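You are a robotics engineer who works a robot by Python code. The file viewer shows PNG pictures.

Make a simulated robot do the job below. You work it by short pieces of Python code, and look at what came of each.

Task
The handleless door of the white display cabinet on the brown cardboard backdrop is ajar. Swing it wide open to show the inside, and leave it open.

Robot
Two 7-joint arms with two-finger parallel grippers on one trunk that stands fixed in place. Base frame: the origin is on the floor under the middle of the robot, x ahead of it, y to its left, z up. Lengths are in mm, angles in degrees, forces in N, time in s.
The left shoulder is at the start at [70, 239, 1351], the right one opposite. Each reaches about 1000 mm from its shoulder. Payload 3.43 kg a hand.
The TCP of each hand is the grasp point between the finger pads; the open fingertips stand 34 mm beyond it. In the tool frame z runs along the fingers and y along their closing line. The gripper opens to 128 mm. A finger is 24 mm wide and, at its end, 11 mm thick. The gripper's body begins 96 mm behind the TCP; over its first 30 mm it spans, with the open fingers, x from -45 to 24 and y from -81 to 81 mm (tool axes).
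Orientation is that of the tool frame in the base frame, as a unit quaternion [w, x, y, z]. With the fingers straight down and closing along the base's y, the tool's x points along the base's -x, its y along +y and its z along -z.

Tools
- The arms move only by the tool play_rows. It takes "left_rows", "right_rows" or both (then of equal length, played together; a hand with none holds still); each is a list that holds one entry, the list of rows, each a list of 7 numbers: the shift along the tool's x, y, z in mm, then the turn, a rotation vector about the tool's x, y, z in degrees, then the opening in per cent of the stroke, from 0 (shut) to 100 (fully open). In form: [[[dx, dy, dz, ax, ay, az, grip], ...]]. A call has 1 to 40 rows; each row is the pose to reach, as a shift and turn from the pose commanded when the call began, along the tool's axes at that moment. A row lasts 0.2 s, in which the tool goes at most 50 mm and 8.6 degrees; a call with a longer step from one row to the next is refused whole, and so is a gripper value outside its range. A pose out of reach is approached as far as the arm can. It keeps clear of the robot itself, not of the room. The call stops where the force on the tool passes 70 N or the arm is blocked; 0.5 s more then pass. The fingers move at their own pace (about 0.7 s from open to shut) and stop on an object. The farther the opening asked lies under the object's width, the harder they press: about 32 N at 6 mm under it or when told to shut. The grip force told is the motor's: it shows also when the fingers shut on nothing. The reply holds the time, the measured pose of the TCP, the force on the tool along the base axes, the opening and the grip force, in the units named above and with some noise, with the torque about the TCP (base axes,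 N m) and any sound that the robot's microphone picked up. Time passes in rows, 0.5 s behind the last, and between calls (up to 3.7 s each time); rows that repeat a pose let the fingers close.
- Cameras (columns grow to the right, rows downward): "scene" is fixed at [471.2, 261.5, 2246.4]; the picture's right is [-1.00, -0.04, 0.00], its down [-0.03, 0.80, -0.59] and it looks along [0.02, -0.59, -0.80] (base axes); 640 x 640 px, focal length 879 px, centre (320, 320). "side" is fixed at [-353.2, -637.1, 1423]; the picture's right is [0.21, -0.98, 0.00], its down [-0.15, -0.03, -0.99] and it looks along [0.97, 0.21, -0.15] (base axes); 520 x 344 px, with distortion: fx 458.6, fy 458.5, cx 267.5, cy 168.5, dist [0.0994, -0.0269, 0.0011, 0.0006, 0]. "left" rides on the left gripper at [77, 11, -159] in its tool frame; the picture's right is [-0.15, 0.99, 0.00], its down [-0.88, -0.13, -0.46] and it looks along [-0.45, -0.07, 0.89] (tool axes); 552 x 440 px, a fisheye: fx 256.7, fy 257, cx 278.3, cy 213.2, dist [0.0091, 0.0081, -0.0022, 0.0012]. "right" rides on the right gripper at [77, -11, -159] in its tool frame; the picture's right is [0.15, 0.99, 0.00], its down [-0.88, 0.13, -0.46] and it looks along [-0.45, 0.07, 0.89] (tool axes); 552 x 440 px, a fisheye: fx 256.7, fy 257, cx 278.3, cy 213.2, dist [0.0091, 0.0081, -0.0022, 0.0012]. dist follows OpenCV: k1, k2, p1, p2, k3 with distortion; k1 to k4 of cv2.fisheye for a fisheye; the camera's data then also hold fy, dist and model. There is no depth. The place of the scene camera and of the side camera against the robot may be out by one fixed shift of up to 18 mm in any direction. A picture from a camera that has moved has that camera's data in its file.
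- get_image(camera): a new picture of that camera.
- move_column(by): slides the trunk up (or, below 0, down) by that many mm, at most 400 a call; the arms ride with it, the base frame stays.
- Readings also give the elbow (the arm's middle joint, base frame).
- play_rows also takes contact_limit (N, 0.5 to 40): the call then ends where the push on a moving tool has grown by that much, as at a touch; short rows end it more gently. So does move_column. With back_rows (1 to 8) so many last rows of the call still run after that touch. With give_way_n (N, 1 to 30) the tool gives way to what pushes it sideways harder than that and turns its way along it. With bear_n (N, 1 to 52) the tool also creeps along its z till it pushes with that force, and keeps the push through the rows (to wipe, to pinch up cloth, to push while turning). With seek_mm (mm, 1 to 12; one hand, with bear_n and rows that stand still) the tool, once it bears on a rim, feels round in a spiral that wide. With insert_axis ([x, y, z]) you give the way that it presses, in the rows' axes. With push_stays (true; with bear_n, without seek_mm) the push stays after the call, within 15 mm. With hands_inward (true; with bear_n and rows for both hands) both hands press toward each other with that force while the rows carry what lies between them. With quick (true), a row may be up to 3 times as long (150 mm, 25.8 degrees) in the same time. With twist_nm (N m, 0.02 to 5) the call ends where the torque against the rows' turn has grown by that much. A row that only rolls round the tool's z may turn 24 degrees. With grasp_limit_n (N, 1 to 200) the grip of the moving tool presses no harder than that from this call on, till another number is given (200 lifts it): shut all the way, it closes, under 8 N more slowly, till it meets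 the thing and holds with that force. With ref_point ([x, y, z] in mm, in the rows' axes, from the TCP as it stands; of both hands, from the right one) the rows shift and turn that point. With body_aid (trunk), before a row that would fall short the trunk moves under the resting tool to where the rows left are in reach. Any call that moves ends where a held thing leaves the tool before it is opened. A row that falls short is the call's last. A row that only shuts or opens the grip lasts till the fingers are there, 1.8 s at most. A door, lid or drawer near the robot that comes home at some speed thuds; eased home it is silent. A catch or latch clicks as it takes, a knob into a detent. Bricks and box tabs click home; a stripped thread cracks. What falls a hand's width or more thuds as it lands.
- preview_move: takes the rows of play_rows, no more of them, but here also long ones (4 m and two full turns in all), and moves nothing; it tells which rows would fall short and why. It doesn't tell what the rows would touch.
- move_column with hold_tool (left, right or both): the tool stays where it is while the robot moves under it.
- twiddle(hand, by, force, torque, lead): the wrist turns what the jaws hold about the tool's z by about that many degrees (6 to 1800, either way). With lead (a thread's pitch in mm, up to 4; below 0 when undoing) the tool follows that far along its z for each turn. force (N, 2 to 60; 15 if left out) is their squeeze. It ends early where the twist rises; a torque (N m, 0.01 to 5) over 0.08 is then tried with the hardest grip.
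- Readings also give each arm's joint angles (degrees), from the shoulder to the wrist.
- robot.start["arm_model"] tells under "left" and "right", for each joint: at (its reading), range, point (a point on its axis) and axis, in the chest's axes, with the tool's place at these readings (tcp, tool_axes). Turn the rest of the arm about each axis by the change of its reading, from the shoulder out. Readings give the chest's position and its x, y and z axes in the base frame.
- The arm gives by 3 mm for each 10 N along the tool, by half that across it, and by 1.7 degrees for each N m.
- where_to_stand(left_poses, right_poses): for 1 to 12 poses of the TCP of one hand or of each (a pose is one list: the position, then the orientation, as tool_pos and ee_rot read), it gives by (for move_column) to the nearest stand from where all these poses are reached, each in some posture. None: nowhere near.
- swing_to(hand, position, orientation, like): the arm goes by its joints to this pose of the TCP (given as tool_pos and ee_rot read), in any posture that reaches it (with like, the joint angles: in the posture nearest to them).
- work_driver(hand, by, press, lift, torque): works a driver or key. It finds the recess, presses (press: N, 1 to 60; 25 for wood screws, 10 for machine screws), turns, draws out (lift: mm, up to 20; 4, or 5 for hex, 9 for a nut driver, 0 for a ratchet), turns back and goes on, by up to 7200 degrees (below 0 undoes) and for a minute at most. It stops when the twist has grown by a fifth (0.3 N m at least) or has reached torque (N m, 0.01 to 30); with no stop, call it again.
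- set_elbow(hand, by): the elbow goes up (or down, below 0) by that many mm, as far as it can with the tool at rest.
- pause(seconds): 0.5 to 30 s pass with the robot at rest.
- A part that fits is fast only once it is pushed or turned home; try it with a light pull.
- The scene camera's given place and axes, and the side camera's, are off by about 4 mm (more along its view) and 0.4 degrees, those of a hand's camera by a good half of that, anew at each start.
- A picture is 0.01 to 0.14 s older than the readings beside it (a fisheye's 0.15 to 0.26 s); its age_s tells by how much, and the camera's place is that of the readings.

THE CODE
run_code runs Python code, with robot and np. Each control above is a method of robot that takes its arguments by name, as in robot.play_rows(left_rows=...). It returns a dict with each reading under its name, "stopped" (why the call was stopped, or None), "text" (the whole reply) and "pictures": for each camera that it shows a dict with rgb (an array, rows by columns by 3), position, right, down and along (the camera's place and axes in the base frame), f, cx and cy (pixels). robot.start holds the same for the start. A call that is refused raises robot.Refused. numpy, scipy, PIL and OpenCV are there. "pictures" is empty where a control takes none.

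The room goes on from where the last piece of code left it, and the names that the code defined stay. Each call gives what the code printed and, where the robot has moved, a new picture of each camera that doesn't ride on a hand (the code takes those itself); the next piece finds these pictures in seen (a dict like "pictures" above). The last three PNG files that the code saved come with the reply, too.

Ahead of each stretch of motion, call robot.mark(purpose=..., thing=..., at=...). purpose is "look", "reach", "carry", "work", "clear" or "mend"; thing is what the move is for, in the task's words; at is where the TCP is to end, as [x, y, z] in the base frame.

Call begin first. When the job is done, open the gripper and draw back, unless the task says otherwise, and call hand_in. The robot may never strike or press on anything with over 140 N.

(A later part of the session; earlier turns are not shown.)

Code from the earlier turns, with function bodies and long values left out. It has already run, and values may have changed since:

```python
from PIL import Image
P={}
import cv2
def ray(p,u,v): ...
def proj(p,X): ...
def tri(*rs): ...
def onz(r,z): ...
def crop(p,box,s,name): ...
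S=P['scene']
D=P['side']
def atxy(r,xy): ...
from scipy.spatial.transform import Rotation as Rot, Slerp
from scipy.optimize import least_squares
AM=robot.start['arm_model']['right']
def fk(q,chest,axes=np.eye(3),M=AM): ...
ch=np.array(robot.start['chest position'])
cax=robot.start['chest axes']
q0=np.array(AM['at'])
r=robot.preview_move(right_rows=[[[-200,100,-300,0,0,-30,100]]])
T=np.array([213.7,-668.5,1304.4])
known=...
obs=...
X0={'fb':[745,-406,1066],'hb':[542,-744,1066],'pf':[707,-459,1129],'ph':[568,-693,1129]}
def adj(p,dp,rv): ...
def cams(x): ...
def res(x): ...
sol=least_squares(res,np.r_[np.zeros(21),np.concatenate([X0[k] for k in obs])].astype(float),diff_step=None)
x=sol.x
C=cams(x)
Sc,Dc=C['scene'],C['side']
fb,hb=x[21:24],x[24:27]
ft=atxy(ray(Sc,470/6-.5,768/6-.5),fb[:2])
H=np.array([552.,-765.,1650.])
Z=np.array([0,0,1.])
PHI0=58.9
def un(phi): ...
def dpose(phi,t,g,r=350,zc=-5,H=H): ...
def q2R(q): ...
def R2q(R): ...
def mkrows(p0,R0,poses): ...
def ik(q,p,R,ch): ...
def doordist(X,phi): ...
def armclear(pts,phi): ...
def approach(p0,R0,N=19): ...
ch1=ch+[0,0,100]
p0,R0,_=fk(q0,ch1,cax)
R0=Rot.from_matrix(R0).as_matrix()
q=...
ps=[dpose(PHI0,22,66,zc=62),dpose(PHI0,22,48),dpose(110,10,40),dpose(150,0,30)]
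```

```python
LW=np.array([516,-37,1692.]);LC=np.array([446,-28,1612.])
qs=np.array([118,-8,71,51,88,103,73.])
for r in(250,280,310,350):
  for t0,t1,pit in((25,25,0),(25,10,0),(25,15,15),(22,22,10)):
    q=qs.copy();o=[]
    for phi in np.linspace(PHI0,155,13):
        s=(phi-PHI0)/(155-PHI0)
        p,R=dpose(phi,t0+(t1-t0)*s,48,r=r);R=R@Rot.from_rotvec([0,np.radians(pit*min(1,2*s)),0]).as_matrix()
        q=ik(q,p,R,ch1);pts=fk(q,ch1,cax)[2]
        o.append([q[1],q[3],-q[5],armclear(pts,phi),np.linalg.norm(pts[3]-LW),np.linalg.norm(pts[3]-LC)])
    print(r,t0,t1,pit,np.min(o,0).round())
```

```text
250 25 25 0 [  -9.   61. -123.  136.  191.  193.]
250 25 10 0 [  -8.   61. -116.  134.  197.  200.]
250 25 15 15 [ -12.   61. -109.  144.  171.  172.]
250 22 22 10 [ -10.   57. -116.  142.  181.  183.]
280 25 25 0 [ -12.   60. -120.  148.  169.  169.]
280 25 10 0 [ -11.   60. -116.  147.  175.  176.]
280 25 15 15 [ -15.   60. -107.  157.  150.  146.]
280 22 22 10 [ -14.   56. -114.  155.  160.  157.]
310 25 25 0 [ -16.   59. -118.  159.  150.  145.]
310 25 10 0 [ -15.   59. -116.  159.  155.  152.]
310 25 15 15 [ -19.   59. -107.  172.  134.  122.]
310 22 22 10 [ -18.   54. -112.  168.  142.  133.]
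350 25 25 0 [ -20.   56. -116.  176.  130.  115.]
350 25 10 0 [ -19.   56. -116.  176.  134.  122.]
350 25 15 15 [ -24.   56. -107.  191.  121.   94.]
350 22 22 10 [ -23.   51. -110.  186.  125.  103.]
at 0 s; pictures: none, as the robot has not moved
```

```python
RG=270
def approach(p0,R0,N=17):
    p1,R1=dpose(PHI0,22,66,r=RG,zc=62)
    c1=p0+[60,40,200];c2=p1+[-180,10,45]
    sl=Slerp([0,1],Rot.from_matrix([R0,R1]));out=[]
    for i in range(1,N+1):
        s=i/N;s=.35*s+.65*(3*s*s-2*s**3)
        out.append(((1-s)**3*p0+3*s*(1-s)**2*c1+3*s*s*(1-s)*c2+s**3*p1,sl(s).as_matrix(),128+(80-128)*min(1,s*1.5)))
    return out
robot.mark(purpose='reach',thing='door of the white display cabinet',at=[float(v) for v in dpose(PHI0,22,48,r=RG)[0]])
st=robot.move_column(by=100);print(st['text'])
pc,Rc=np.array(st['right_tool_pos']),q2R(st['right_ee_rot'])
path=approach(pc,Rc);rows=mkrows(pc,Rc,path)
print(np.linalg.norm(np.diff(np.array(rows)[:,:3],axis=0),axis=1),np.linalg.norm(np.diff(np.array(rows)[:,3:6],axis=0),axis=1))
def sweep(phi,g=48):
    s=(phi-PHI0)/(155-PHI0)
    p,R=dpose(phi,22-14*s,g,r=RG);return p,R@Rot.from_rotvec([0,np.radians(10*min(1,2*s)),0]).as_matrix(),g
full=path+[sweep(f) for f in np.linspace(PHI0,160,20)]
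print(robot.preview_move(right_rows=[mkrows(pc,Rc,full)])['text'])
q=np.array(st['right_joint angles']);ch1=np.array(st['chest position'])
for p,R,g in full:
    q=ik(q,p,R,ch1);pts=fk(q,ch1,cax)[2];print(p,q.round(),pts[3].round(),round(np.linalg.norm(pts[3]-LW)))
```

```text
time_s: 1.9
left_tool_pos: [521.5, -40.0, 1451.0]
left_ee_rot: [-0.001, -0.001, 1.0, 0.001]
left_wrist_force: [-0.8, -0.2, 0.0]
left_wrist_torque: [0.04, -0.02, 0.03]
left_opening: 128.0
left_grasp_force: 0.0
left_joint angles: [119.3, 11.3, -91.6, 93.4, -61.2, 92.4, -97.6]
left_elbow: [441.9, 292.0, 1661.9]
right_tool_pos: [214.7, -668.7, 1404.7]
right_ee_rot: [-0.002, 0.0, 1.0, 0.001]
right_wrist_force: [-0.4, -0.6, -1.0]
right_wrist_torque: [0.02, -0.01, 0.01]
right_opening: 127.9
right_grasp_force: 0.0
right_joint angles: [113.5, 19.3, 70.5, 112.0, 65.4, 91.7, 44.5]
right_elbow: [424.1, -413.3, 1620.2]
trunk travel left (down, up): [-932.0, 8.0]
chest position: [5.3, -3.3, 1450.6]
chest axes: [[1.0, 0.0, -0.0041], [0.0, 1.0, 0.0018], [0.0041, -0.0018, 1.0]]
[24.8 31.3 36.8 41.3 44.6 46.8 47.6 47.2 45.7 43.1 39.8 36.  31.7 26.9
 21.4 15. ] [2.4 3.1 3.6 4.1 4.4 4.7 4.8 4.9 4.8 4.7 4.4 4.1 3.6 3.1 2.4 1.7]
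every row is in reach
[ 219.9 -665.3 1420.8] [114.  18.  69. 111.  64.  93.  45.] [ 429. -400. 1625.] 379
[ 228.3 -659.6 1443.5] [116.  16.  67. 110.  63.  94.  44.] [ 429. -387. 1637.] 365
[ 240.5 -651.5 1471.2] [117.  14.  65. 109.  61.  96.  44.] [ 427. -370. 1652.] 347
[ 257.  -640.8 1502.3] [119.  11.  63. 107.  60.  98.  43.] [ 426. -348. 1667.] 325
[ 278.  -627.4 1535.2] [121.   7.  62. 104.  59. 100.  44.] [ 423. -324. 1681.] 302
[ 303.7 -612.  1568.3] [123.   4.  61. 101.  58. 103.  44.] [ 420. -299. 1693.] 279
[ 333.6 -594.9 1600. ] [124.   1.  60.  98.  58. 105.  46.] [ 417. -275. 1702.] 258
[ 367.2 -577.3 1628.8] [125.  -2.  60.  93.  59. 108.  47.] [ 414. -253. 1709.] 240
[ 403.4 -560.1 1653.7] [125.  -4.  61.  88.  62. 110.  50.] [ 411. -236. 1713.] 226
[ 441.3 -544.3 1673.7] [126.  -6.  62.  83.  64. 112.  52.] [ 409. -224. 1715.] 217
[ 479.5 -530.7 1688.5] [126.  -7.  63.  78.  68. 113.  55.] [ 408. -218. 1716.] 212
[ 516.7 -520.  1698.1] [126.  -7.  64.  72.  71. 113.  58.] [ 408. -216. 1716.] 211
[ 551.5 -512.4 1702.9] [126.  -7.  66.  67.  74. 112.  60.] [ 409. -218. 1715.] 212
[ 582.9 -507.9 1703.7] [126.  -6.  67.  63.  77. 111.  62.] [ 411. -223. 1712.] 215
[ 609.6 -505.8 1701.7] [125.  -5.  68.  58.  80. 109.  63.] [ 413. -230. 1710.] 219
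[ 630.7 -505.5 1698.4] [125.  -5.  69.  55.  81. 108.  64.] [ 415. -237. 1707.] 224
[ 645.4 -506.  1695.1] [125.  -4.  70.  53.  82. 107.  65.] [ 417. -243. 1705.] 229
[ 674.  -523.3 1636.4] [119.  -4.  72.  57.  85. 102.  63.] [ 439. -243. 1671.] 220
[ 650.9 -512.9 1636.7] [120.  -6.  71.  63.  84. 104.  54.] [ 438. -223. 1673.] 203
[ 626.9 -504.8 1636.9] [120.  -8.  71.  69.  82. 105.  45.] [ 435. -208. 1676.] 190
[ 602.3 -498.9 1637.2] [121. -10.  71.  74.  80. 106.  36.] [ 432. -196. 1679.] 180
[ 577.3 -495.4 1637.5] [122. -11.  70.  78.  78. 107.  27.] [ 427. -187. 1684.] 174
[ 552.  -494.2 1637.8] [123. -12.  70.  82.  76. 108.  18.] [ 423. -180. 1689.] 171
[ 526.7 -495.3 1638.1] [124. -13.  69.  86.  73. 108.   9.] [ 418. -177. 1696.] 171
[ 501.6 -498.9 1638.4] [125. -13.  69.  89.  71. 108.   0.] [ 412. -177. 1703.] 174
[ 477.  -504.7 1638.7] [126. -12.  69.  91.  69. 108.  -8.] [ 406. -179. 1712.] 181
[ 453.1 -512.8 1638.9] [128. -12.  69.  94.  66. 107. -17.] [ 399. -184. 1722.] 191
[ 430.  -523.1 1639.2] [130. -10.  70.  94.  64. 107. -25.] [ 390. -196. 1735.] 207
[ 407.9 -535.6 1639.5] [132.  -8.  70.  95.  61. 106. -33.] [ 380. -210. 1747.] 226
[ 387.2 -550.  1639.8] [134.  -6.  71.  94.  59. 106. -40.] [ 370. -226. 1759.] 248
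[ 367.8 -566.3 1640.1] [136.  -4.  72.  93.  57. 105. -47.] [ 359. -245. 1769.] 272
[ 350.1 -584.3 1640.5] [139.  -1.  72.  92.  55. 104. -53.] [ 347. -264. 1779.] 297
[ 334.1 -603.9 1640.8] [141.   2.  73.  89.  53. 104. -59.] [ 334. -286. 1787.] 322
[ 320.1 -624.9 1641.1] [143.   5.  74.  86.  51. 103. -64.] [ 321. -308. 1794.] 349
[ 308.  -647.1 1641.4] [145.   8.  75.  83.  49. 103. -69.] [ 307. -331. 1798.] 376
[ 298.1 -670.4 1641.7] [146.  11.  76.  79.  48. 103. -73.] [ 293. -355. 1800.] 403
[ 290.4 -694.4 1642. ] [148.  15.  77.  74.  46. 103. -77.] [ 280. -380. 1799.] 430
at 2 s; pictures: scene, side
```

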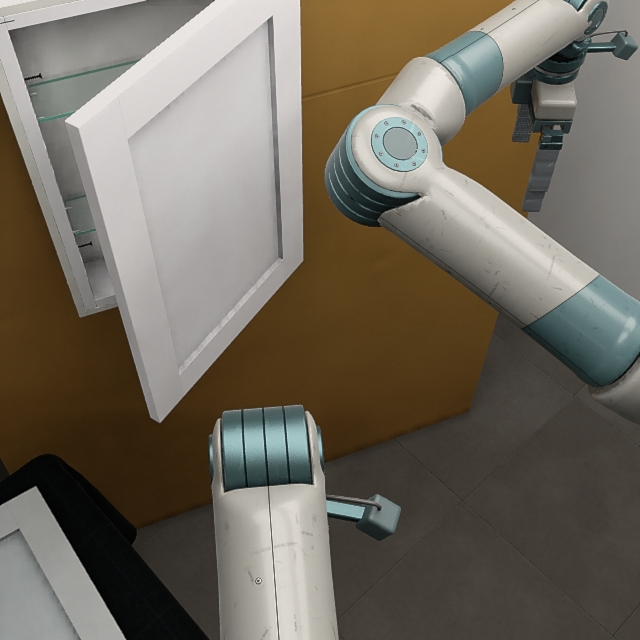

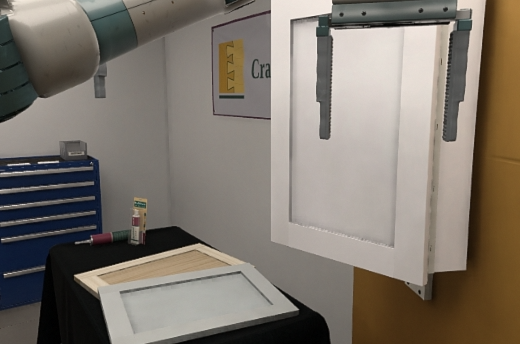

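```python
def show(st):
    print(st['stopped']);print('\n'.join(l for l in st['text'].split('\n') if not l.startswith(('left_ee','left_open','left_grasp','left_joint','left_wrist_t','chest axes'))))
robot.mark(purpose='reach',thing='door of the white display cabinet',at=[float(v) for v in path[-1][0]])
st=robot.play_rows(right_rows=[rows]);show(st)
pc,Rc=path[-1][:2]
def overlay(p,phi,name,s=2,H=H):
    im=cv2.resize(np.array(p['rgb']),None,fx=s,fy=s,interpolation=cv2.INTER_CUBIC);u,n=un(phi)
    for k in(0,19):
        for dz in(0,-587):
            for a in proj(p,[H+r*u+k*n+dz*Z for r in np.linspace(0,392,15)]):
                if np.all(np.abs(a)<2000):cv2.circle(im,tuple(int(v) for v in((a+.5)*s)),2,(255,0,0),-1)
    Image.fromarray(im).save(name)
pr=robot.get_image(camera='right')['pictures']['right'];overlay(pr,PHI0,'a.png')
```

```text
None
time_s: 6.6
left_tool_pos: [520.8, -40.0, 1451.8]
left_wrist_force: [0.3, 0.0, 0.5]
left_elbow: [443.0, 289.2, 1659.6]
right_tool_pos: [643.6, -505.6, 1697.0]
right_ee_rot: [0.093, -0.481, 0.855, -0.168]
right_wrist_force: [0.0, -0.5, -0.6]
right_wrist_torque: [0.0, 0.0, -0.02]
right_opening: 80.7
right_grasp_force: 0.1
right_joint angles: [129.3, -5.7, 79.7, 54.6, 73.1, 101.9, 64.7]
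right_elbow: [398.6, -228.0, 1730.5]
right joints allow a turn about the tool's z of: [100.0, -260.0]
trunk travel left (down, up): [-932.0, 8.0]
chest position: [6.7, -1.1, 1450.7]
at 7 s; pictures: scene, side, a.png
```

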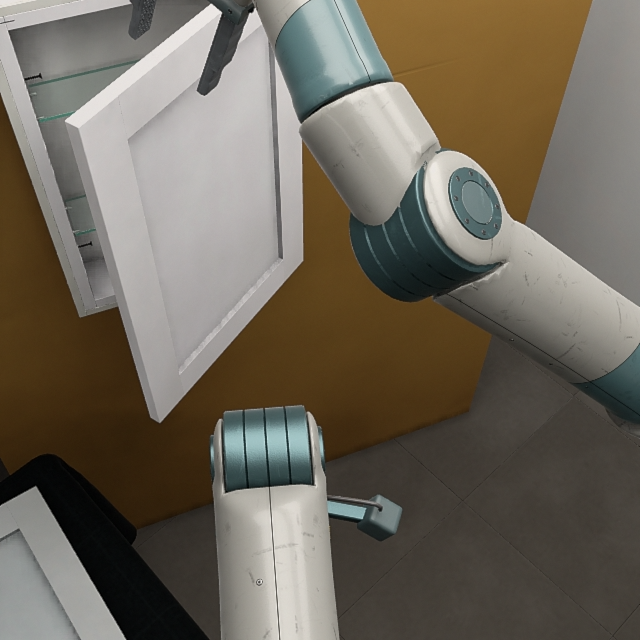

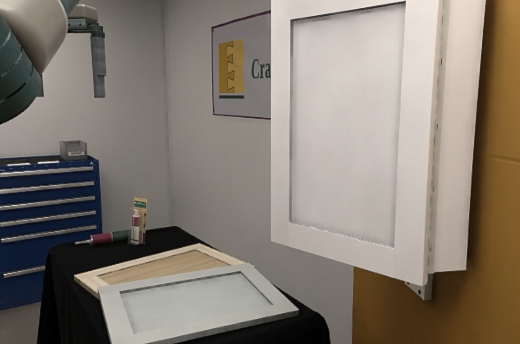

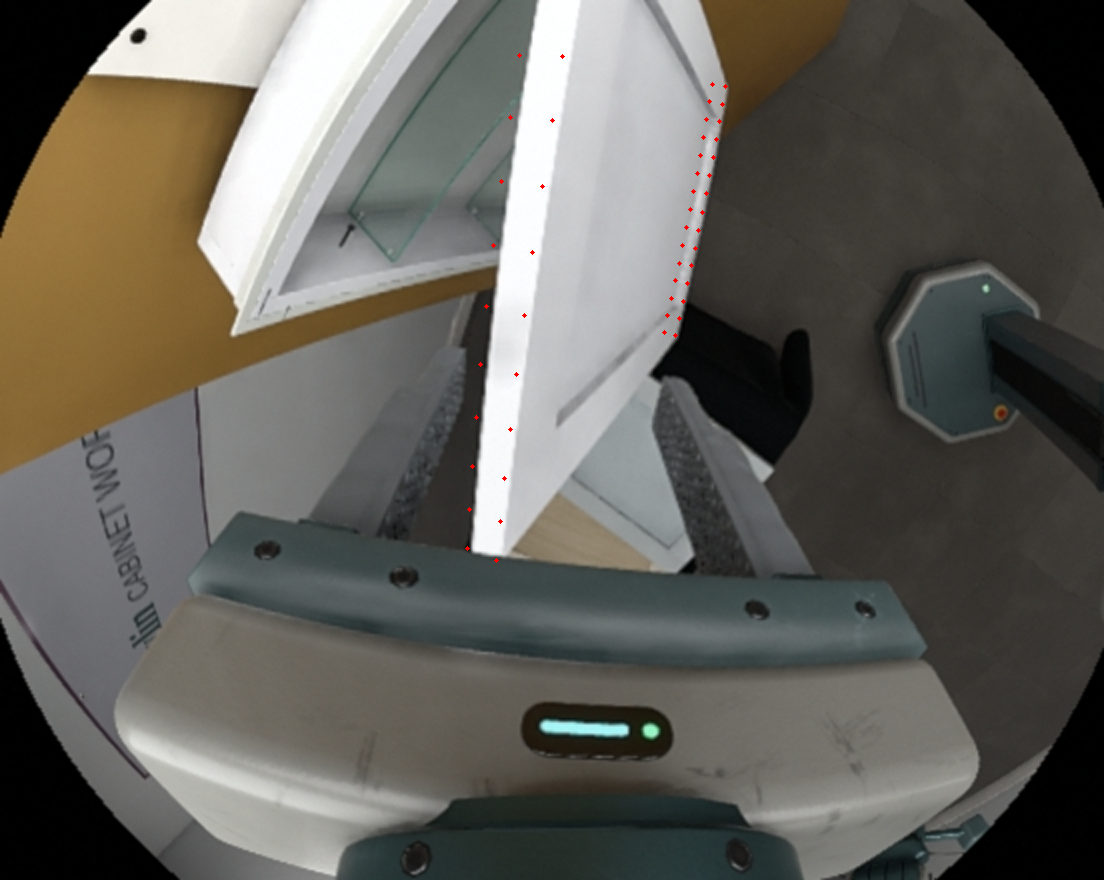

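```python
u,n=un(PHI0)
def loc(X):d=X-H;return np.array([d@u,d@n,d[2]])
for z in(1650,1645,1640):
    print(z,[loc(onz(ray(pr,a/2-.5,b/2-.5),z)) for a,b in((530,56),(501,245),(477,466),(574,56),(541,252),(511,478))])
    print('  scene',loc(onz(ray(Sc,470/6-.5,768/6-.5),z)),loc(onz(ray(Sc,390/6-.5,725/6-.5),z)),loc(onz(ray(Sc,159.5,44.2),z)))
print('panel top',tri(ray(pr,278.3,213),ray(Sc,127.5,138.7)))
print('bottom',[loc(onz(ray(pr,a/2-.5,b/2-.5),1063)) for a,b in((728,88),(679,338))])
print('cab corner',[onz(ray(pr,a/2-.5,b/2-.5),1635) for a,b in((233,335),(410,0),(198,243),(305,0))])
pm,Rm=np.array(st['right_tool_pos']),q2R(st['right_ee_rot'])
print(proj(Sc,[pm+Rm@[0,51,34],pm+Rm@[0,-40,34]]))
crop(seen['scene'],(100,0,260,120),6,'a.png')
```

```text
1650 [array([140.3,   4.8,   0. ]), array([223.3,   3.7,   0. ]), array([334.8,   2.7,   0. ]), array([139.7,  24. ,   0. ]), array([223.2,  22.7,   0. ]), array([334.6,  22.3,   0. ])]
  scene [389.8  19.2   0. ] [389.2   0.7   0. ] [240.1   1.    0. ]
1645 [array([139. ,   2.3,  -5. ]), array([224.1,   1.1,  -5. ]), array([338.4,   0.1,  -5. ]), array([138.3,  22. ,  -5. ]), array([223.9,  20.5,  -5. ]), array([338.1,  20.2,  -5. ])]
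  scene [386.1  14.4  -5. ] [385.5  -4.3  -5. ] [235.2  -4.   -5. ]
1640 [array([137.6,  -0.3, -10. ]), array([224.8,  -1.5, -10. ]), array([341.9,  -2.6, -10. ]), array([136.9,  19.9, -10. ]), array([224.7,  18.4, -10. ]), array([341.6,  18.1, -10. ])]
  scene [382.5   9.6 -10. ] [381.8  -9.3 -10. ] [230.2  -9.  -10. ]
panel top (array([ 704.1, -470.4, 1591.7]), [1.4, 1.4])
bottom [array([   1.7,   22.7, -587. ]), array([ 394.8,   25. , -587. ])]
cab corner [array([ 907.9, -610.7, 1635. ]), array([ 669.6, -716.4, 1635. ]), array([ 912.7, -690.8, 1635. ]), array([ 733.6, -771.9, 1635. ])]
[[208.2  90.6]
 [140.9  35.3]]
at 7 s; pictures: a.png
```

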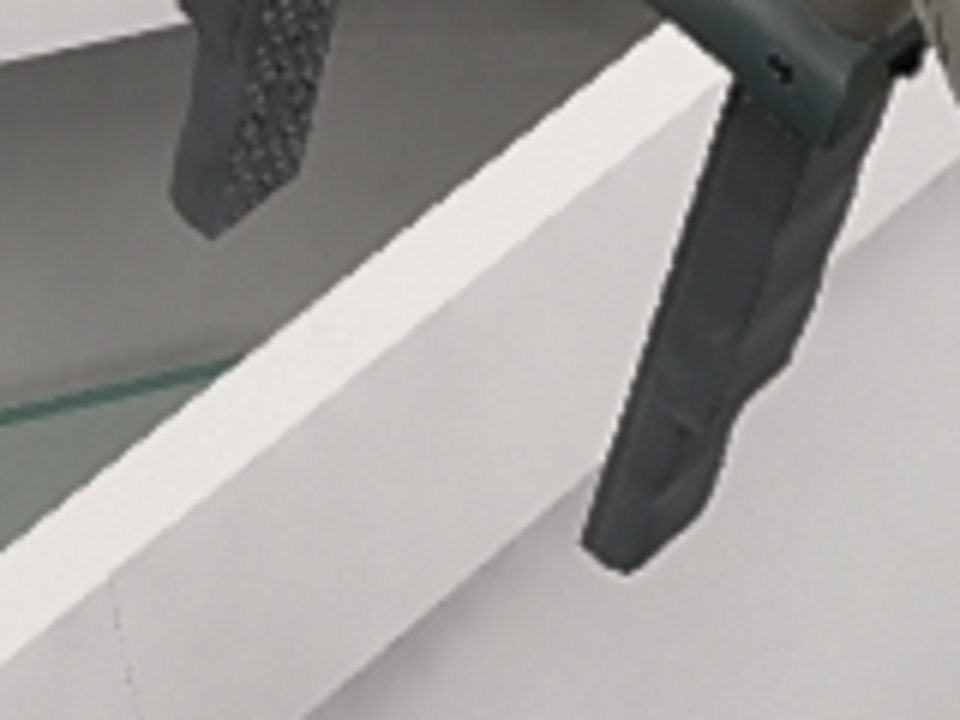

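```python
H+=3*n+np.array([0,0,1.])
p1,R1=dpose(PHI0,22,38,r=RG)   # door centred in a 48 mm gap
pc,Rc=path[-1][:2]
# commanded pose seems ~2 mm off the nominal one: use the reading
pc=pm
down=[(pc+(p1-pc)*s,R1,g) for s,g in((.15,76),(.45,68),(.75,58),(.93,50),(1,48))]
robot.mark(purpose='reach',thing='door of the white display cabinet',at=[float(v) for v in p1])
st=robot.play_rows(right_rows=[mkrows(pc,Rc,down)]);show(st);pc,Rc=p1,R1
overlay(robot.get_image(camera='right')['pictures']['right'],PHI0,'a.png')
if st['stopped'] is None and np.linalg.norm(st['right_wrist_force'])<5:
    N=16;PH1=107
    ph=[PHI0+(PH1-PHI0)*(.25*s+.75*(3*s*s-2*s**3)) for s in np.arange(1,N+1)/N]
    arc=[sweep(f) for f in ph]
    robot.mark(purpose='work',thing='door of the white display cabinet',at=[float(v) for v in arc[-1][0]])
    st=robot.play_rows(right_rows=[mkrows(pc,Rc,arc)]);show(st);pc,Rc=arc[-1][:2];print(pc)
    pr=robot.get_image(camera='right')['pictures']['right'];overlay(pr,PH1,'b.png')
```

```text
None
time_s: 8.4
left_tool_pos: [517.5, -35.2, 1453.0]
left_wrist_force: [0.0, 0.3, 0.0]
left_elbow: [445.2, 288.4, 1657.9]
right_tool_pos: [666.3, -518.2, 1668.0]
right_ee_rot: [0.113, -0.473, 0.849, -0.206]
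right_wrist_force: [-1.9, -2.5, 50.7]
right_wrist_torque: [-0.88, -1.69, -0.29]
right_opening: 51.8
right_grasp_force: 10.8
right_joint angles: [126.2, -6.6, 81.8, 58.8, 75.7, 93.3, 63.8]
right_elbow: [417.0, -223.9, 1708.2]
right joints allow a turn about the tool's z of: [100.0, -260.0]
trunk travel left (down, up): [-932.0, 8.0]
chest position: [-3.1, 2.0, 1451.6]
at 8 s; pictures: scene, side, a.png
```

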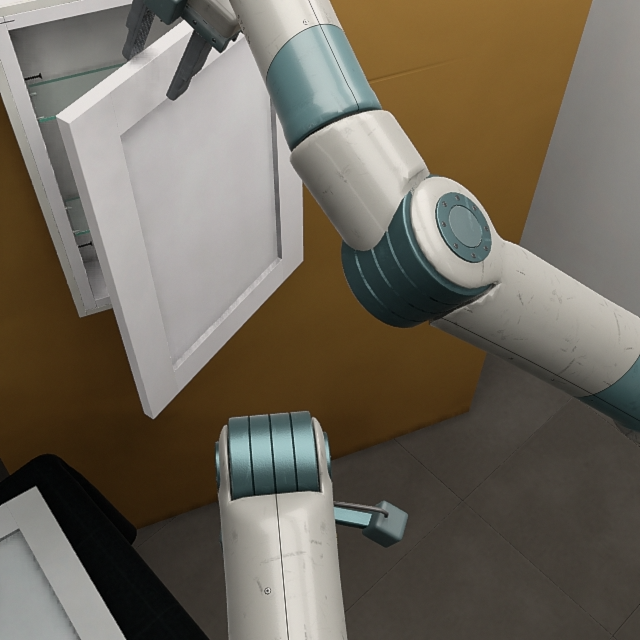

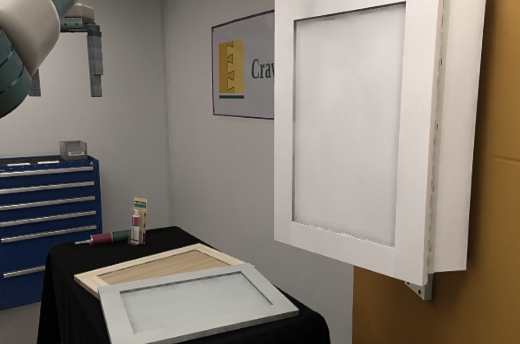

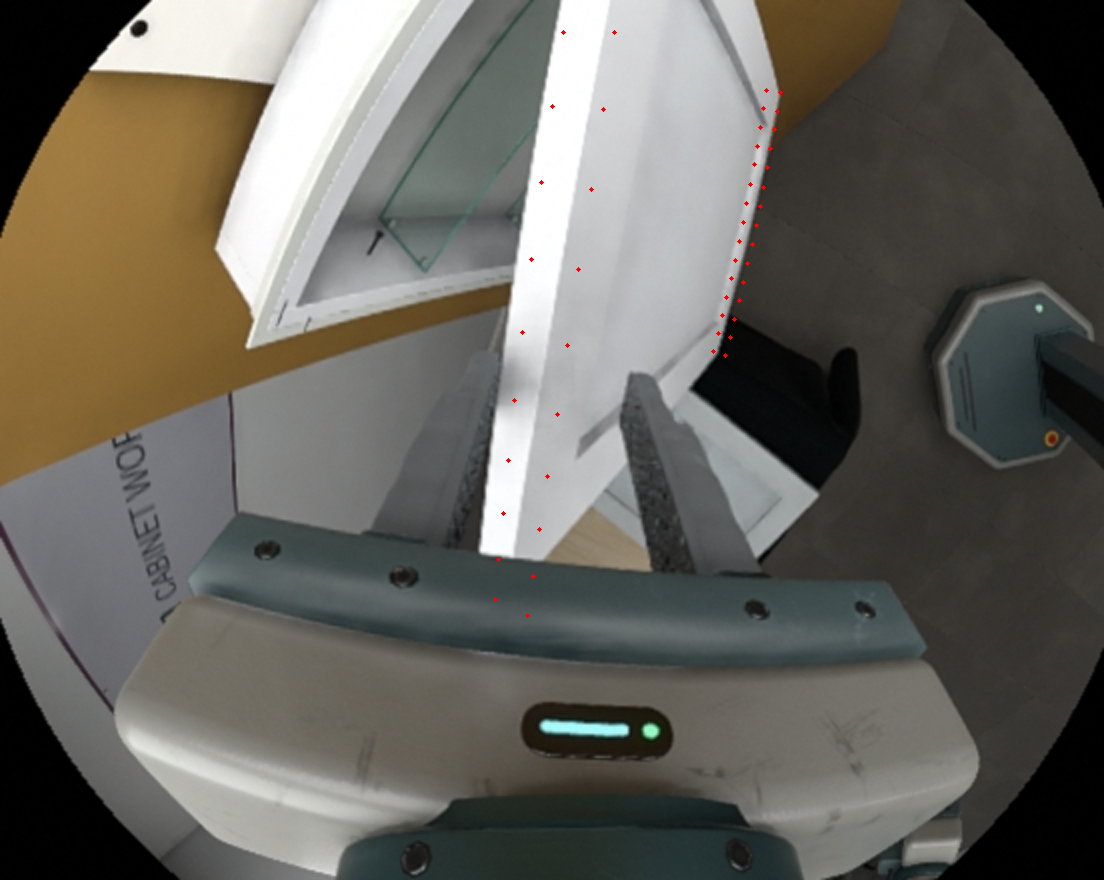

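```python
up=[(pc+Z*dz+n*dn,Rc,g) for dz,dn,g in((15,3,52),(32,6,52),(42,6,56),(46,4,90))]
robot.mark(purpose='mend',thing='door of the white display cabinet',at=[float(v) for v in up[-1][0]])
st=robot.play_rows(right_rows=[mkrows(pc,Rc,up)]);show(st);pc=up[-1][0];print(pc)
def doorphi(p=None,uv=None,z=1063.3,k=19):
    X=onz(ray(Sc,*uv),z);d=X-H;return X,np.degrees(np.arctan2(d[1],d[0])-np.arcsin(k/np.linalg.norm(d[:2]))),np.linalg.norm(d[:2])
pr=robot.get_image(camera='right')['pictures']['right'];overlay(pr,56.7,'a.png')
pm,Rm=np.array(st['right_tool_pos']),q2R(st['right_ee_rot']);g=st['right_opening']
print('tips',loc(pm+Rm@[0,-g/2,34]),loc(pm+Rm@[0,g/2,34]))
crop(seen['scene'],(40,0,240,160),5,'b.png')
```

```text
None
time_s: 10.4
left_tool_pos: [521.4, -39.3, 1452.5]
left_wrist_force: [-0.7, -0.7, 0.0]
left_elbow: [441.6, 291.1, 1659.4]
right_tool_pos: [670.8, -521.9, 1685.2]
right_ee_rot: [0.095, -0.484, 0.853, -0.169]
right_wrist_force: [-0.2, -0.1, 0.6]
right_wrist_torque: [-0.02, -0.01, -0.01]
right_opening: 89.8
right_grasp_force: 0.2
right_joint angles: [128.5, -2.0, 82.0, 47.8, 73.8, 100.2, 68.5]
right_elbow: [404.4, -257.6, 1722.5]
right joints allow a turn about the tool's z of: [100.0, -250.0]
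trunk travel left (down, up): [-932.0, 8.0]
chest position: [6.1, -0.5, 1450.0]
[ 672.  -522.1 1685.2]
tips [269.7 -33.6  19.8] [269.3  49.4 -14.3]
at 10 s; pictures: scene, side, a.png, b.png
```

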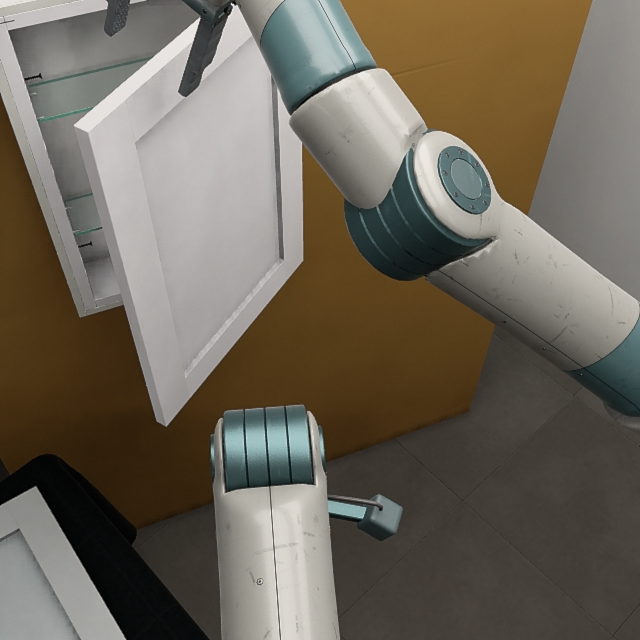

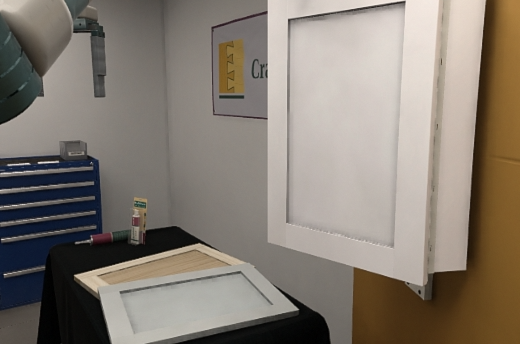

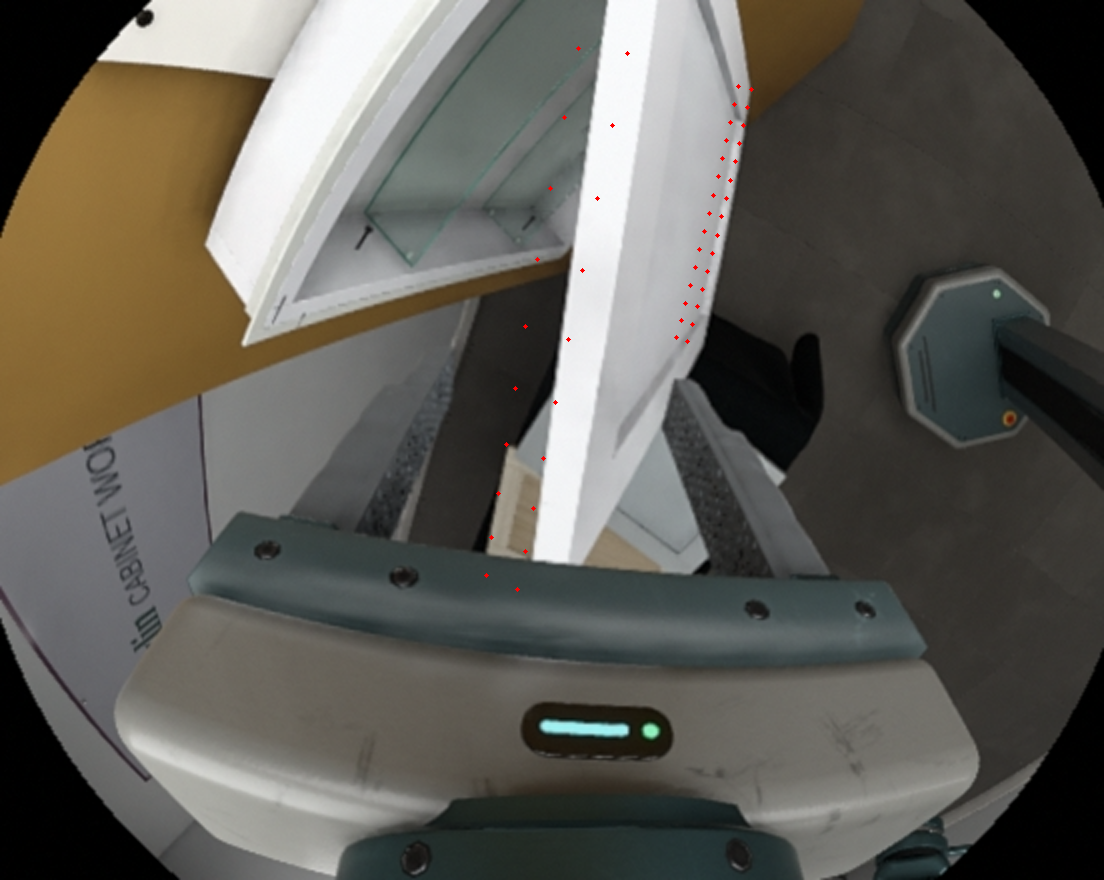

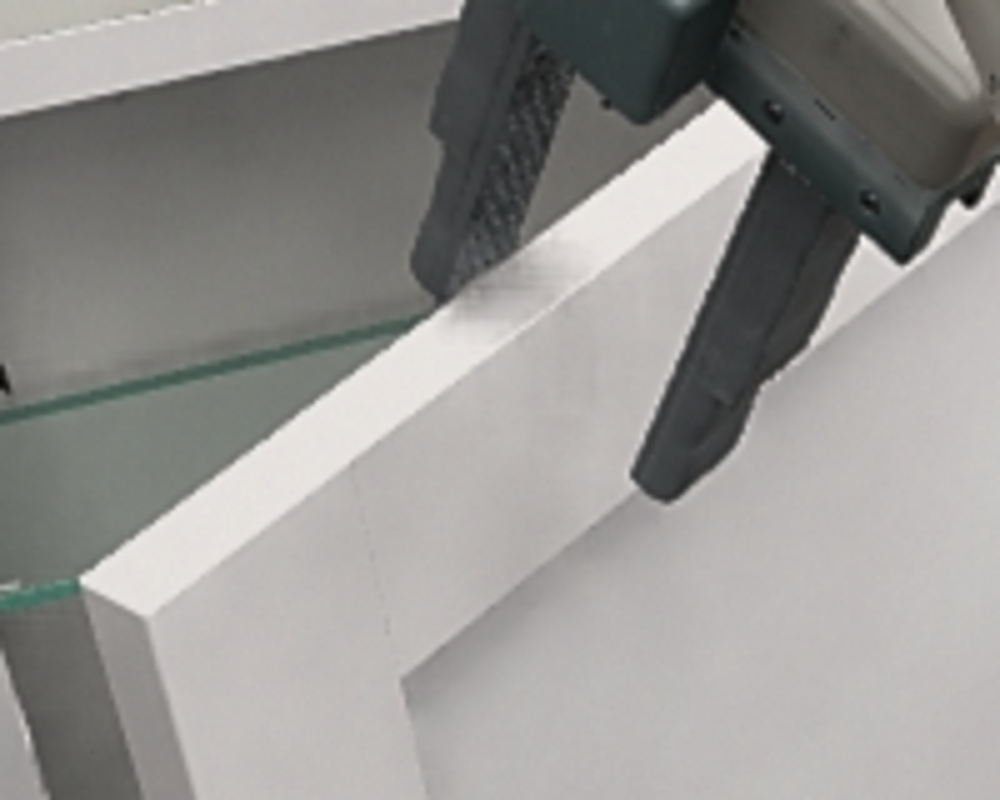

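```python
print(doorphi(uv=(165.8,426)),[loc(onz(ray(pr,a/2-.5,b/2-.5),1651)) for a,b in((553,400),(596,400))])
p1,R1,_=sweep(PHI0,54)
down=[(pc+(p1-pc)*s,R1,90) for s in(.25,.5,.75,1)]
robot.mark(purpose='reach',thing='door of the white display cabinet',at=[float(v) for v in p1])
st=robot.play_rows(right_rows=[mkrows(pc,Rc,down)],contact_limit=6);show(st);pc,Rc=p1,R1;print(pc)
overlay(robot.get_image(camera='right')['pictures']['right'],60.8,'a.png')
```

```text
(array([ 729.6, -415.4, 1063.3]), np.float64(59.8562549293286), np.float64(391.9544229396982)) [array([279.8,   7. ,   0. ]), array([274.2,  25.1,   0. ])]
None
time_s: 12.9
left_tool_pos: [521.6, -39.2, 1452.1]
left_wrist_force: [0.0, 1.0, -0.3]
left_elbow: [441.6, 291.1, 1659.4]
right_tool_pos: [666.8, -519.5, 1636.8]
right_ee_rot: [0.096, -0.484, 0.854, -0.168]
right_wrist_force: [-0.1, 0.5, 0.0]
right_wrist_torque: [-0.01, 0.03, 0.01]
right_opening: 89.8
right_grasp_force: 0.1
right_joint angles: [124.9, -6.8, 82.4, 60.9, 74.8, 95.9, 61.5]
right_elbow: [419.2, -219.5, 1700.8]
right joints allow a turn about the tool's z of: [110.0, -260.0]
trunk travel left (down, up): [-932.0, 8.0]
chest position: [6.5, -0.4, 1450.0]
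[ 669.1 -520.3 1636.2]
at 13 s; pictures: scene, side, a.png
```

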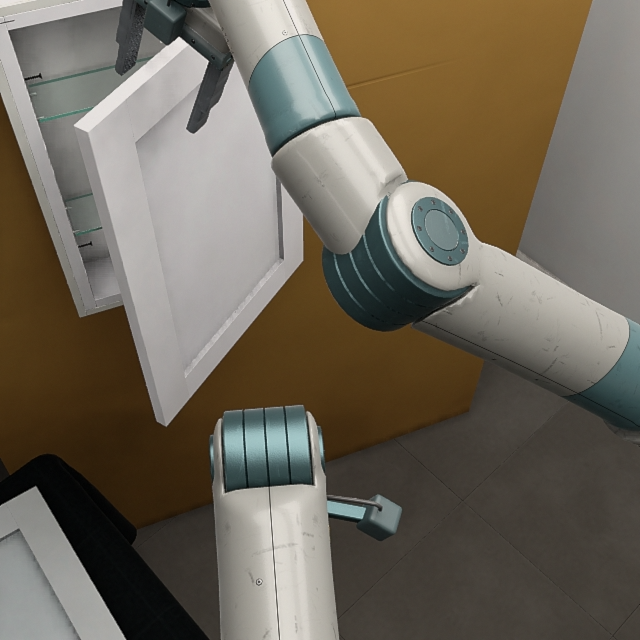

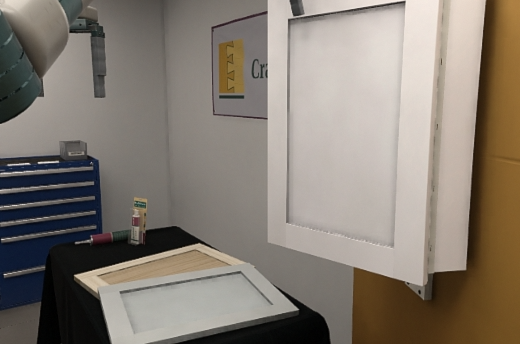

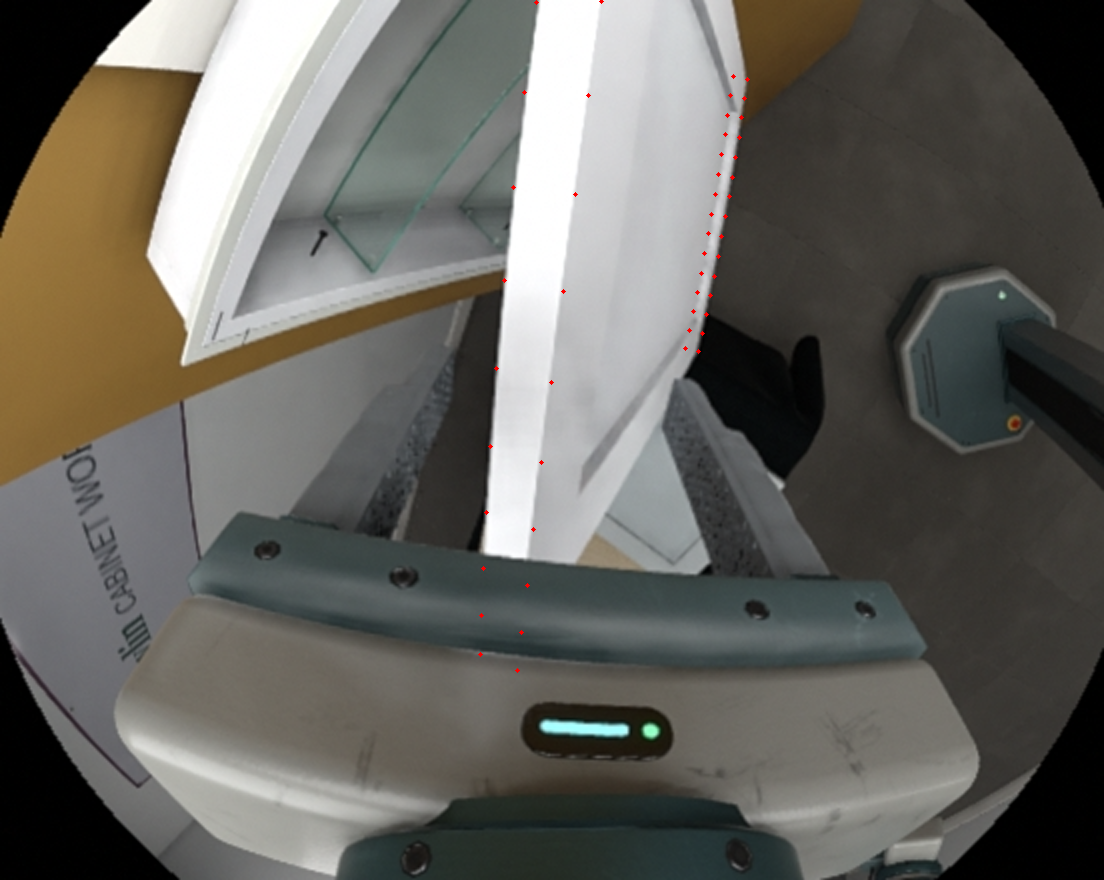

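```python
N=17;PH1=107
ph=[PHI0+(PH1-PHI0)*(.2*s+.8*(3*s*s-2*s**3)) for s in np.arange(1,N+1)/N]
arc=[(*sweep(f,54)[:2],max(54,90-9*(i+1))) for i,f in enumerate(ph)]
rows=mkrows(pc,Rc,arc)
pv=robot.preview_move(right_rows=[rows])['text'];print(pv)
if 'every row is in reach' in pv:
    robot.mark(purpose='work',thing='door of the white display cabinet',at=[float(v) for v in arc[-1][0]])
    st=robot.play_rows(right_rows=[rows]);show(st);pc,Rc=arc[-1][:2];print(pc)
    pr=robot.get_image(camera='right')['pictures']['right'];overlay(pr,PH1,'a.png')
```

```text
every row is in reach
None
time_s: 16.9
left_tool_pos: [521.4, -38.9, 1452.1]
left_wrist_force: [0.5, 0.7, 0.0]
left_elbow: [441.6, 291.1, 1659.4]
right_tool_pos: [444.8, -510.7, 1639.6]
right_ee_rot: [-0.055, 0.786, -0.597, 0.15]
right_wrist_force: [-0.8, -1.0, 0.2]
right_wrist_torque: [-0.01, 0.0, 0.0]
right_opening: 53.9
right_grasp_force: 0.0
right_joint angles: [139.3, -14.6, 83.0, 95.6, 57.3, 95.2, -12.4]
right_elbow: [344.3, -162.6, 1774.9]
right joints allow a turn about the tool's z of: [190.0, -190.0]
trunk travel left (down, up): [-932.0, 8.0]
chest position: [5.1, -1.3, 1451.9]
[ 446.8 -512.5 1639.2]
at 17 s; pictures: scene, side, a.png
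```

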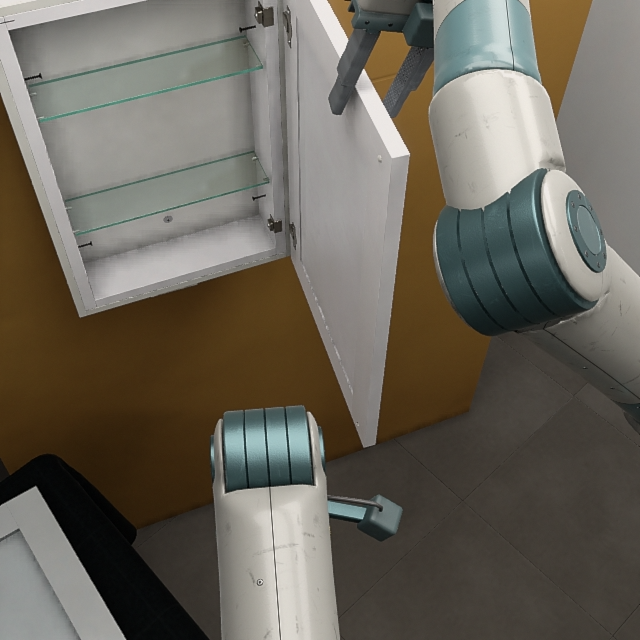

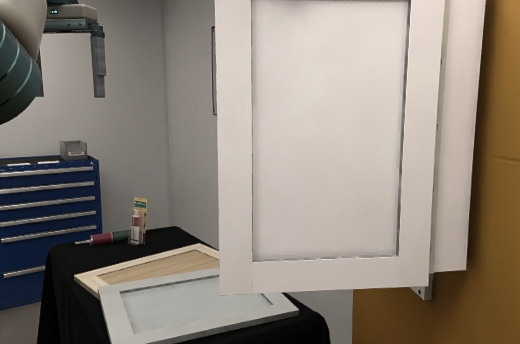

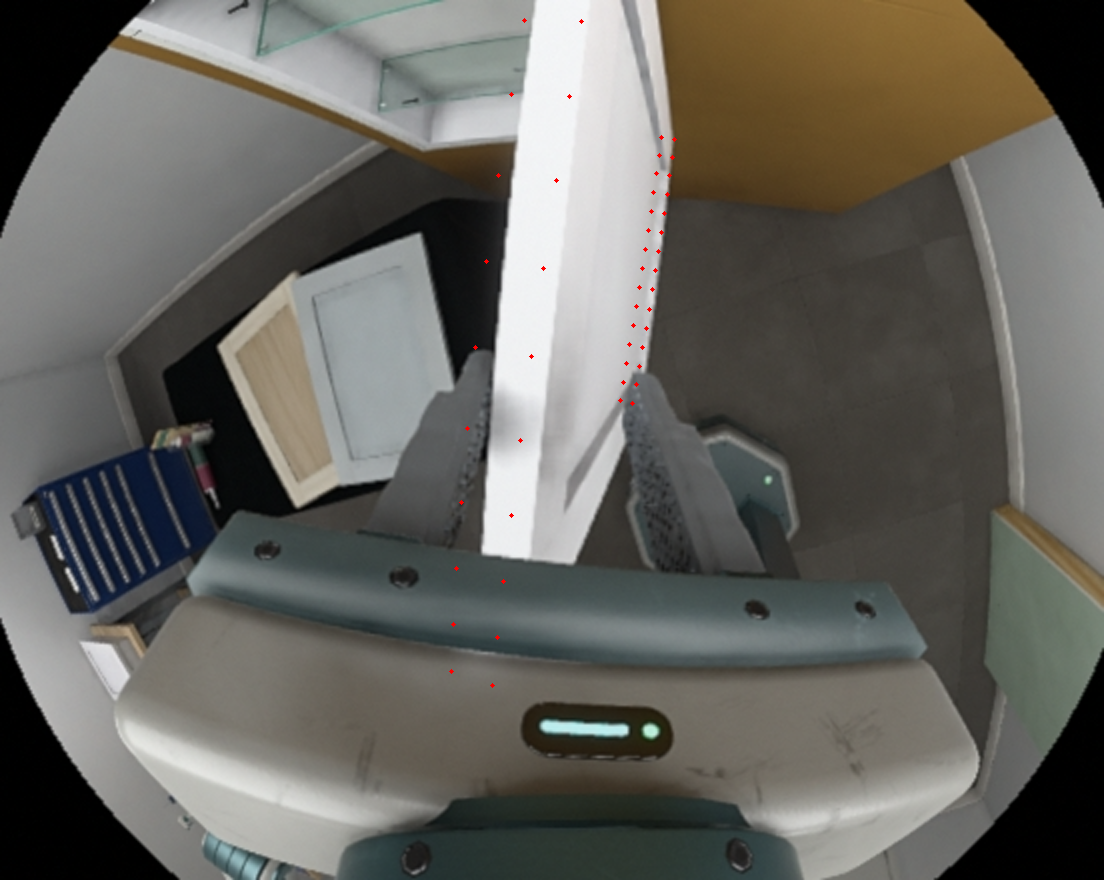

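```python
print(doorphi(uv=(375.5,444)))
PH2=149
arc=[sweep(f,54) for f in np.linspace(PH1,PH2,15)[1:]]
rows=mkrows(pc,Rc,arc)
pv=robot.preview_move(right_rows=[rows])['text'];print(pv)
if 'every row is in reach' in pv:
    robot.mark(purpose='work',thing='door of the white display cabinet',at=[float(v) for v in arc[-1][0]])
    st=robot.play_rows(right_rows=[rows],contact_limit=7);show(st);pc,Rc=arc[-1][:2];print(pc)
    pr=robot.get_image(camera='right')['pictures']['right'];overlay(pr,PH2,'a.png')
```

```text
(array([ 408.8, -396.6, 1063.3]), np.float64(108.19873274529101), np.float64(392.84398567538847))
every row is in reach
stopped in row 8 (right hand): the force on the tool changed by as much as was asked; the commanded pose now lies on the row's line, as far along as the tool got
time_s: 21.7
left_tool_pos: [521.8, -39.4, 1452.0]
left_wrist_force: [0.7, 0.5, 0.1]
left_elbow: [441.1, 287.4, 1661.8]
right_tool_pos: [365.9, -559.9, 1639.3]
right_ee_rot: [-0.055, 0.886, -0.442, 0.125]
right_wrist_force: [5.3, 3.3, 0.1]
right_wrist_torque: [-0.02, 0.06, 0.07]
right_opening: 54.9
right_grasp_force: 2.8
right_joint angles: [147.4, -6.4, 84.5, 94.8, 48.0, 94.6, -39.5]
right_elbow: [295.7, -224.2, 1815.7]
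right joints allow a turn about the tool's z of: [220.0, -150.0]
trunk travel left (down, up): [-932.0, 8.0]
chest position: [7.2, -0.9, 1450.1]
stopped in row 8 (right hand): the force on the tool changed by as much as was asked; the commanded pose now lies on the row's line, as far along as the tool got
[ 304.7 -646.6 1641.9]
at 22 s; pictures: scene, side, a.png
```

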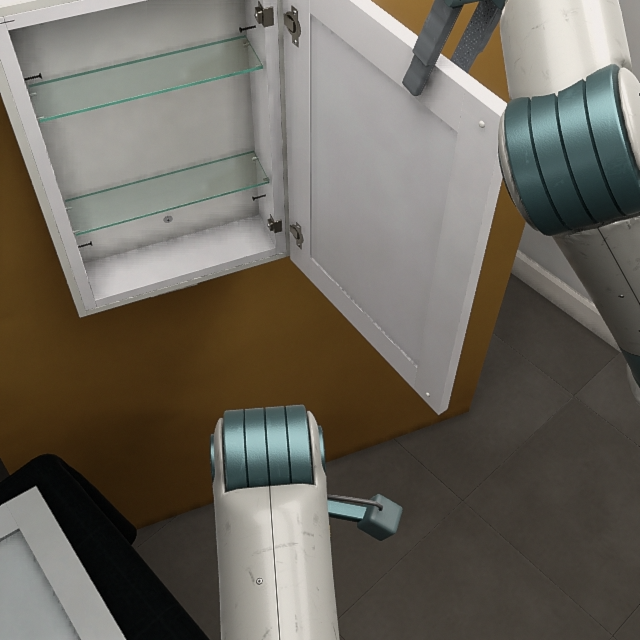

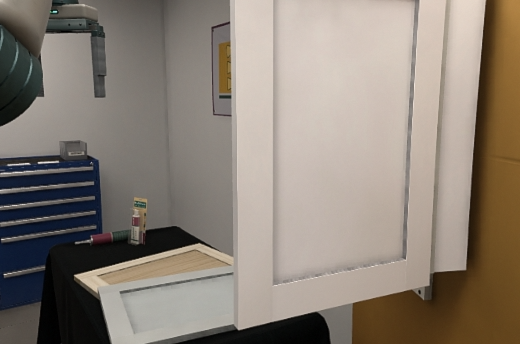

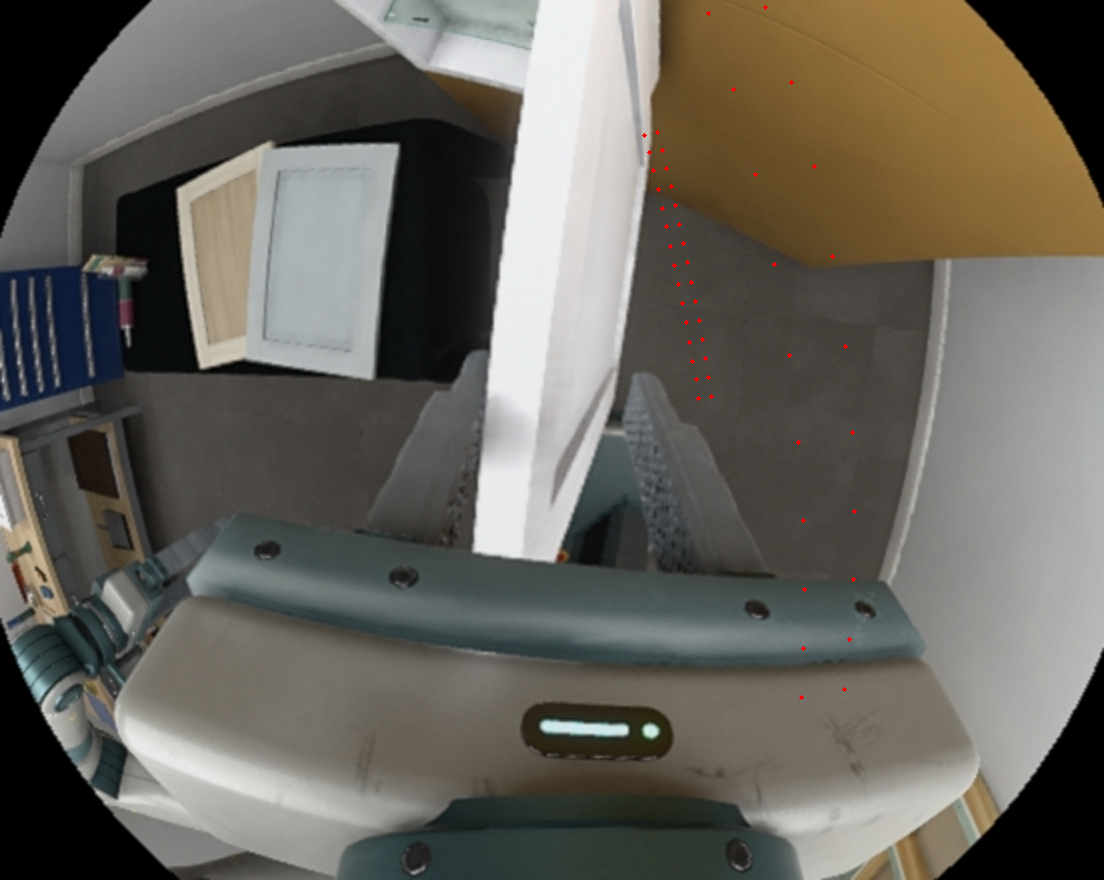

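```python
print(doorphi(uv=(439,414.5),k=0))
pc,Rc=np.array(st['right_tool_pos']),q2R(st['right_ee_rot'])
u2,n2=un(128.9)
out=[(pc+Z*dz-n2*dn+u2*du,Rc,g) for dz,dn,du,g in((0,2,0,90),(2,5,0,120),(12,6,0,128),(36,6,2,128),(68,6,8,128),(98,9,22,128),(120,16,45,128),(133,25,70,128),(139,32,90,128),(140,35,98,128))]
rows=mkrows(pc,Rc,out)
pv=robot.preview_move(right_rows=[rows])['text'];print(pv)
q=np.array(st['right_joint angles'])
for p,R,g in out:
    q=ik(q,p,R,ch1);pts=fk(q,ch1,cax)[2];print(q.round(),pts[3].round(),round(armclear(pts,128.9)),[round(doordist(p+R@[0,s*g/2,34],128.9)) for s in(-1,1)])
if 'every row is in reach' in pv:
    robot.mark(purpose='clear',thing='door of the white display cabinet',at=[float(v) for v in out[-1][0]])
    st=robot.play_rows(right_rows=[rows]);show(st)
    pr=robot.get_image(camera='right')['pictures']['right'];overlay(pr,128.9,'a.png')
```

```text
(array([ 310.7, -451.8, 1063.3]), np.float64(127.44965871980027), np.float64(392.52893080982574))
every row is in reach
[147.  -7.  85.  94.  48.  95. -39.] [ 304. -222. 1811.] 197 [38, 31]
[147.  -7.  85.  94.  49.  95. -38.] [ 304. -220. 1811.] 198 [56, 43]
[147.  -7.  85.  93.  48.  96. -37.] [ 302. -221. 1813.] 205 [60, 46]
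[148.  -6.  84.  89.  47.  99. -35.] [ 294. -224. 1818.] 220 [61, 46]
[150.  -6.  83.  83.  46. 103. -33.] [ 283. -228. 1824.] 239 [71, 47]
[151.  -6.  82.  79.  45. 107. -31.] [ 271. -225. 1830.] 253 [92, 59]
[153.  -8.  82.  78.  44. 110. -29.] [ 261. -211. 1835.] 264 [113, 72]
[154. -11.  81.  79.  43. 112. -29.] [ 254. -191. 1836.] 277 [129, 80]
[154. -13.  81.  80.  43. 113. -29.] [ 249. -175. 1836.] 286 [138, 84]
[155. -14.  80.  81.  42. 113. -29.] [ 247. -167. 1836.] 290 [141, 84]
None
time_s: 24.3
left_tool_pos: [521.1, -38.6, 1452.4]
left_wrist_force: [-0.5, 0.0, 0.4]
left_elbow: [443.0, 291.8, 1658.8]
right_tool_pos: [330.7, -463.8, 1780.2]
right_ee_rot: [-0.054, 0.886, -0.443, 0.125]
right_wrist_force: [0.0, -1.4, 0.6]
right_wrist_torque: [0.0, -0.01, -0.02]
right_opening: 127.4
right_grasp_force: 0.0
right_joint angles: [154.9, -13.8, 79.6, 80.4, 42.2, 113.6, -29.3]
right_elbow: [245.4, -169.7, 1838.0]
right joints allow a turn about the tool's z of: [200.0, -150.0]
trunk travel left (down, up): [-932.0, 8.0]
chest position: [4.2, -0.5, 1451.4]
at 24 s; pictures: scene, side, a.png
```

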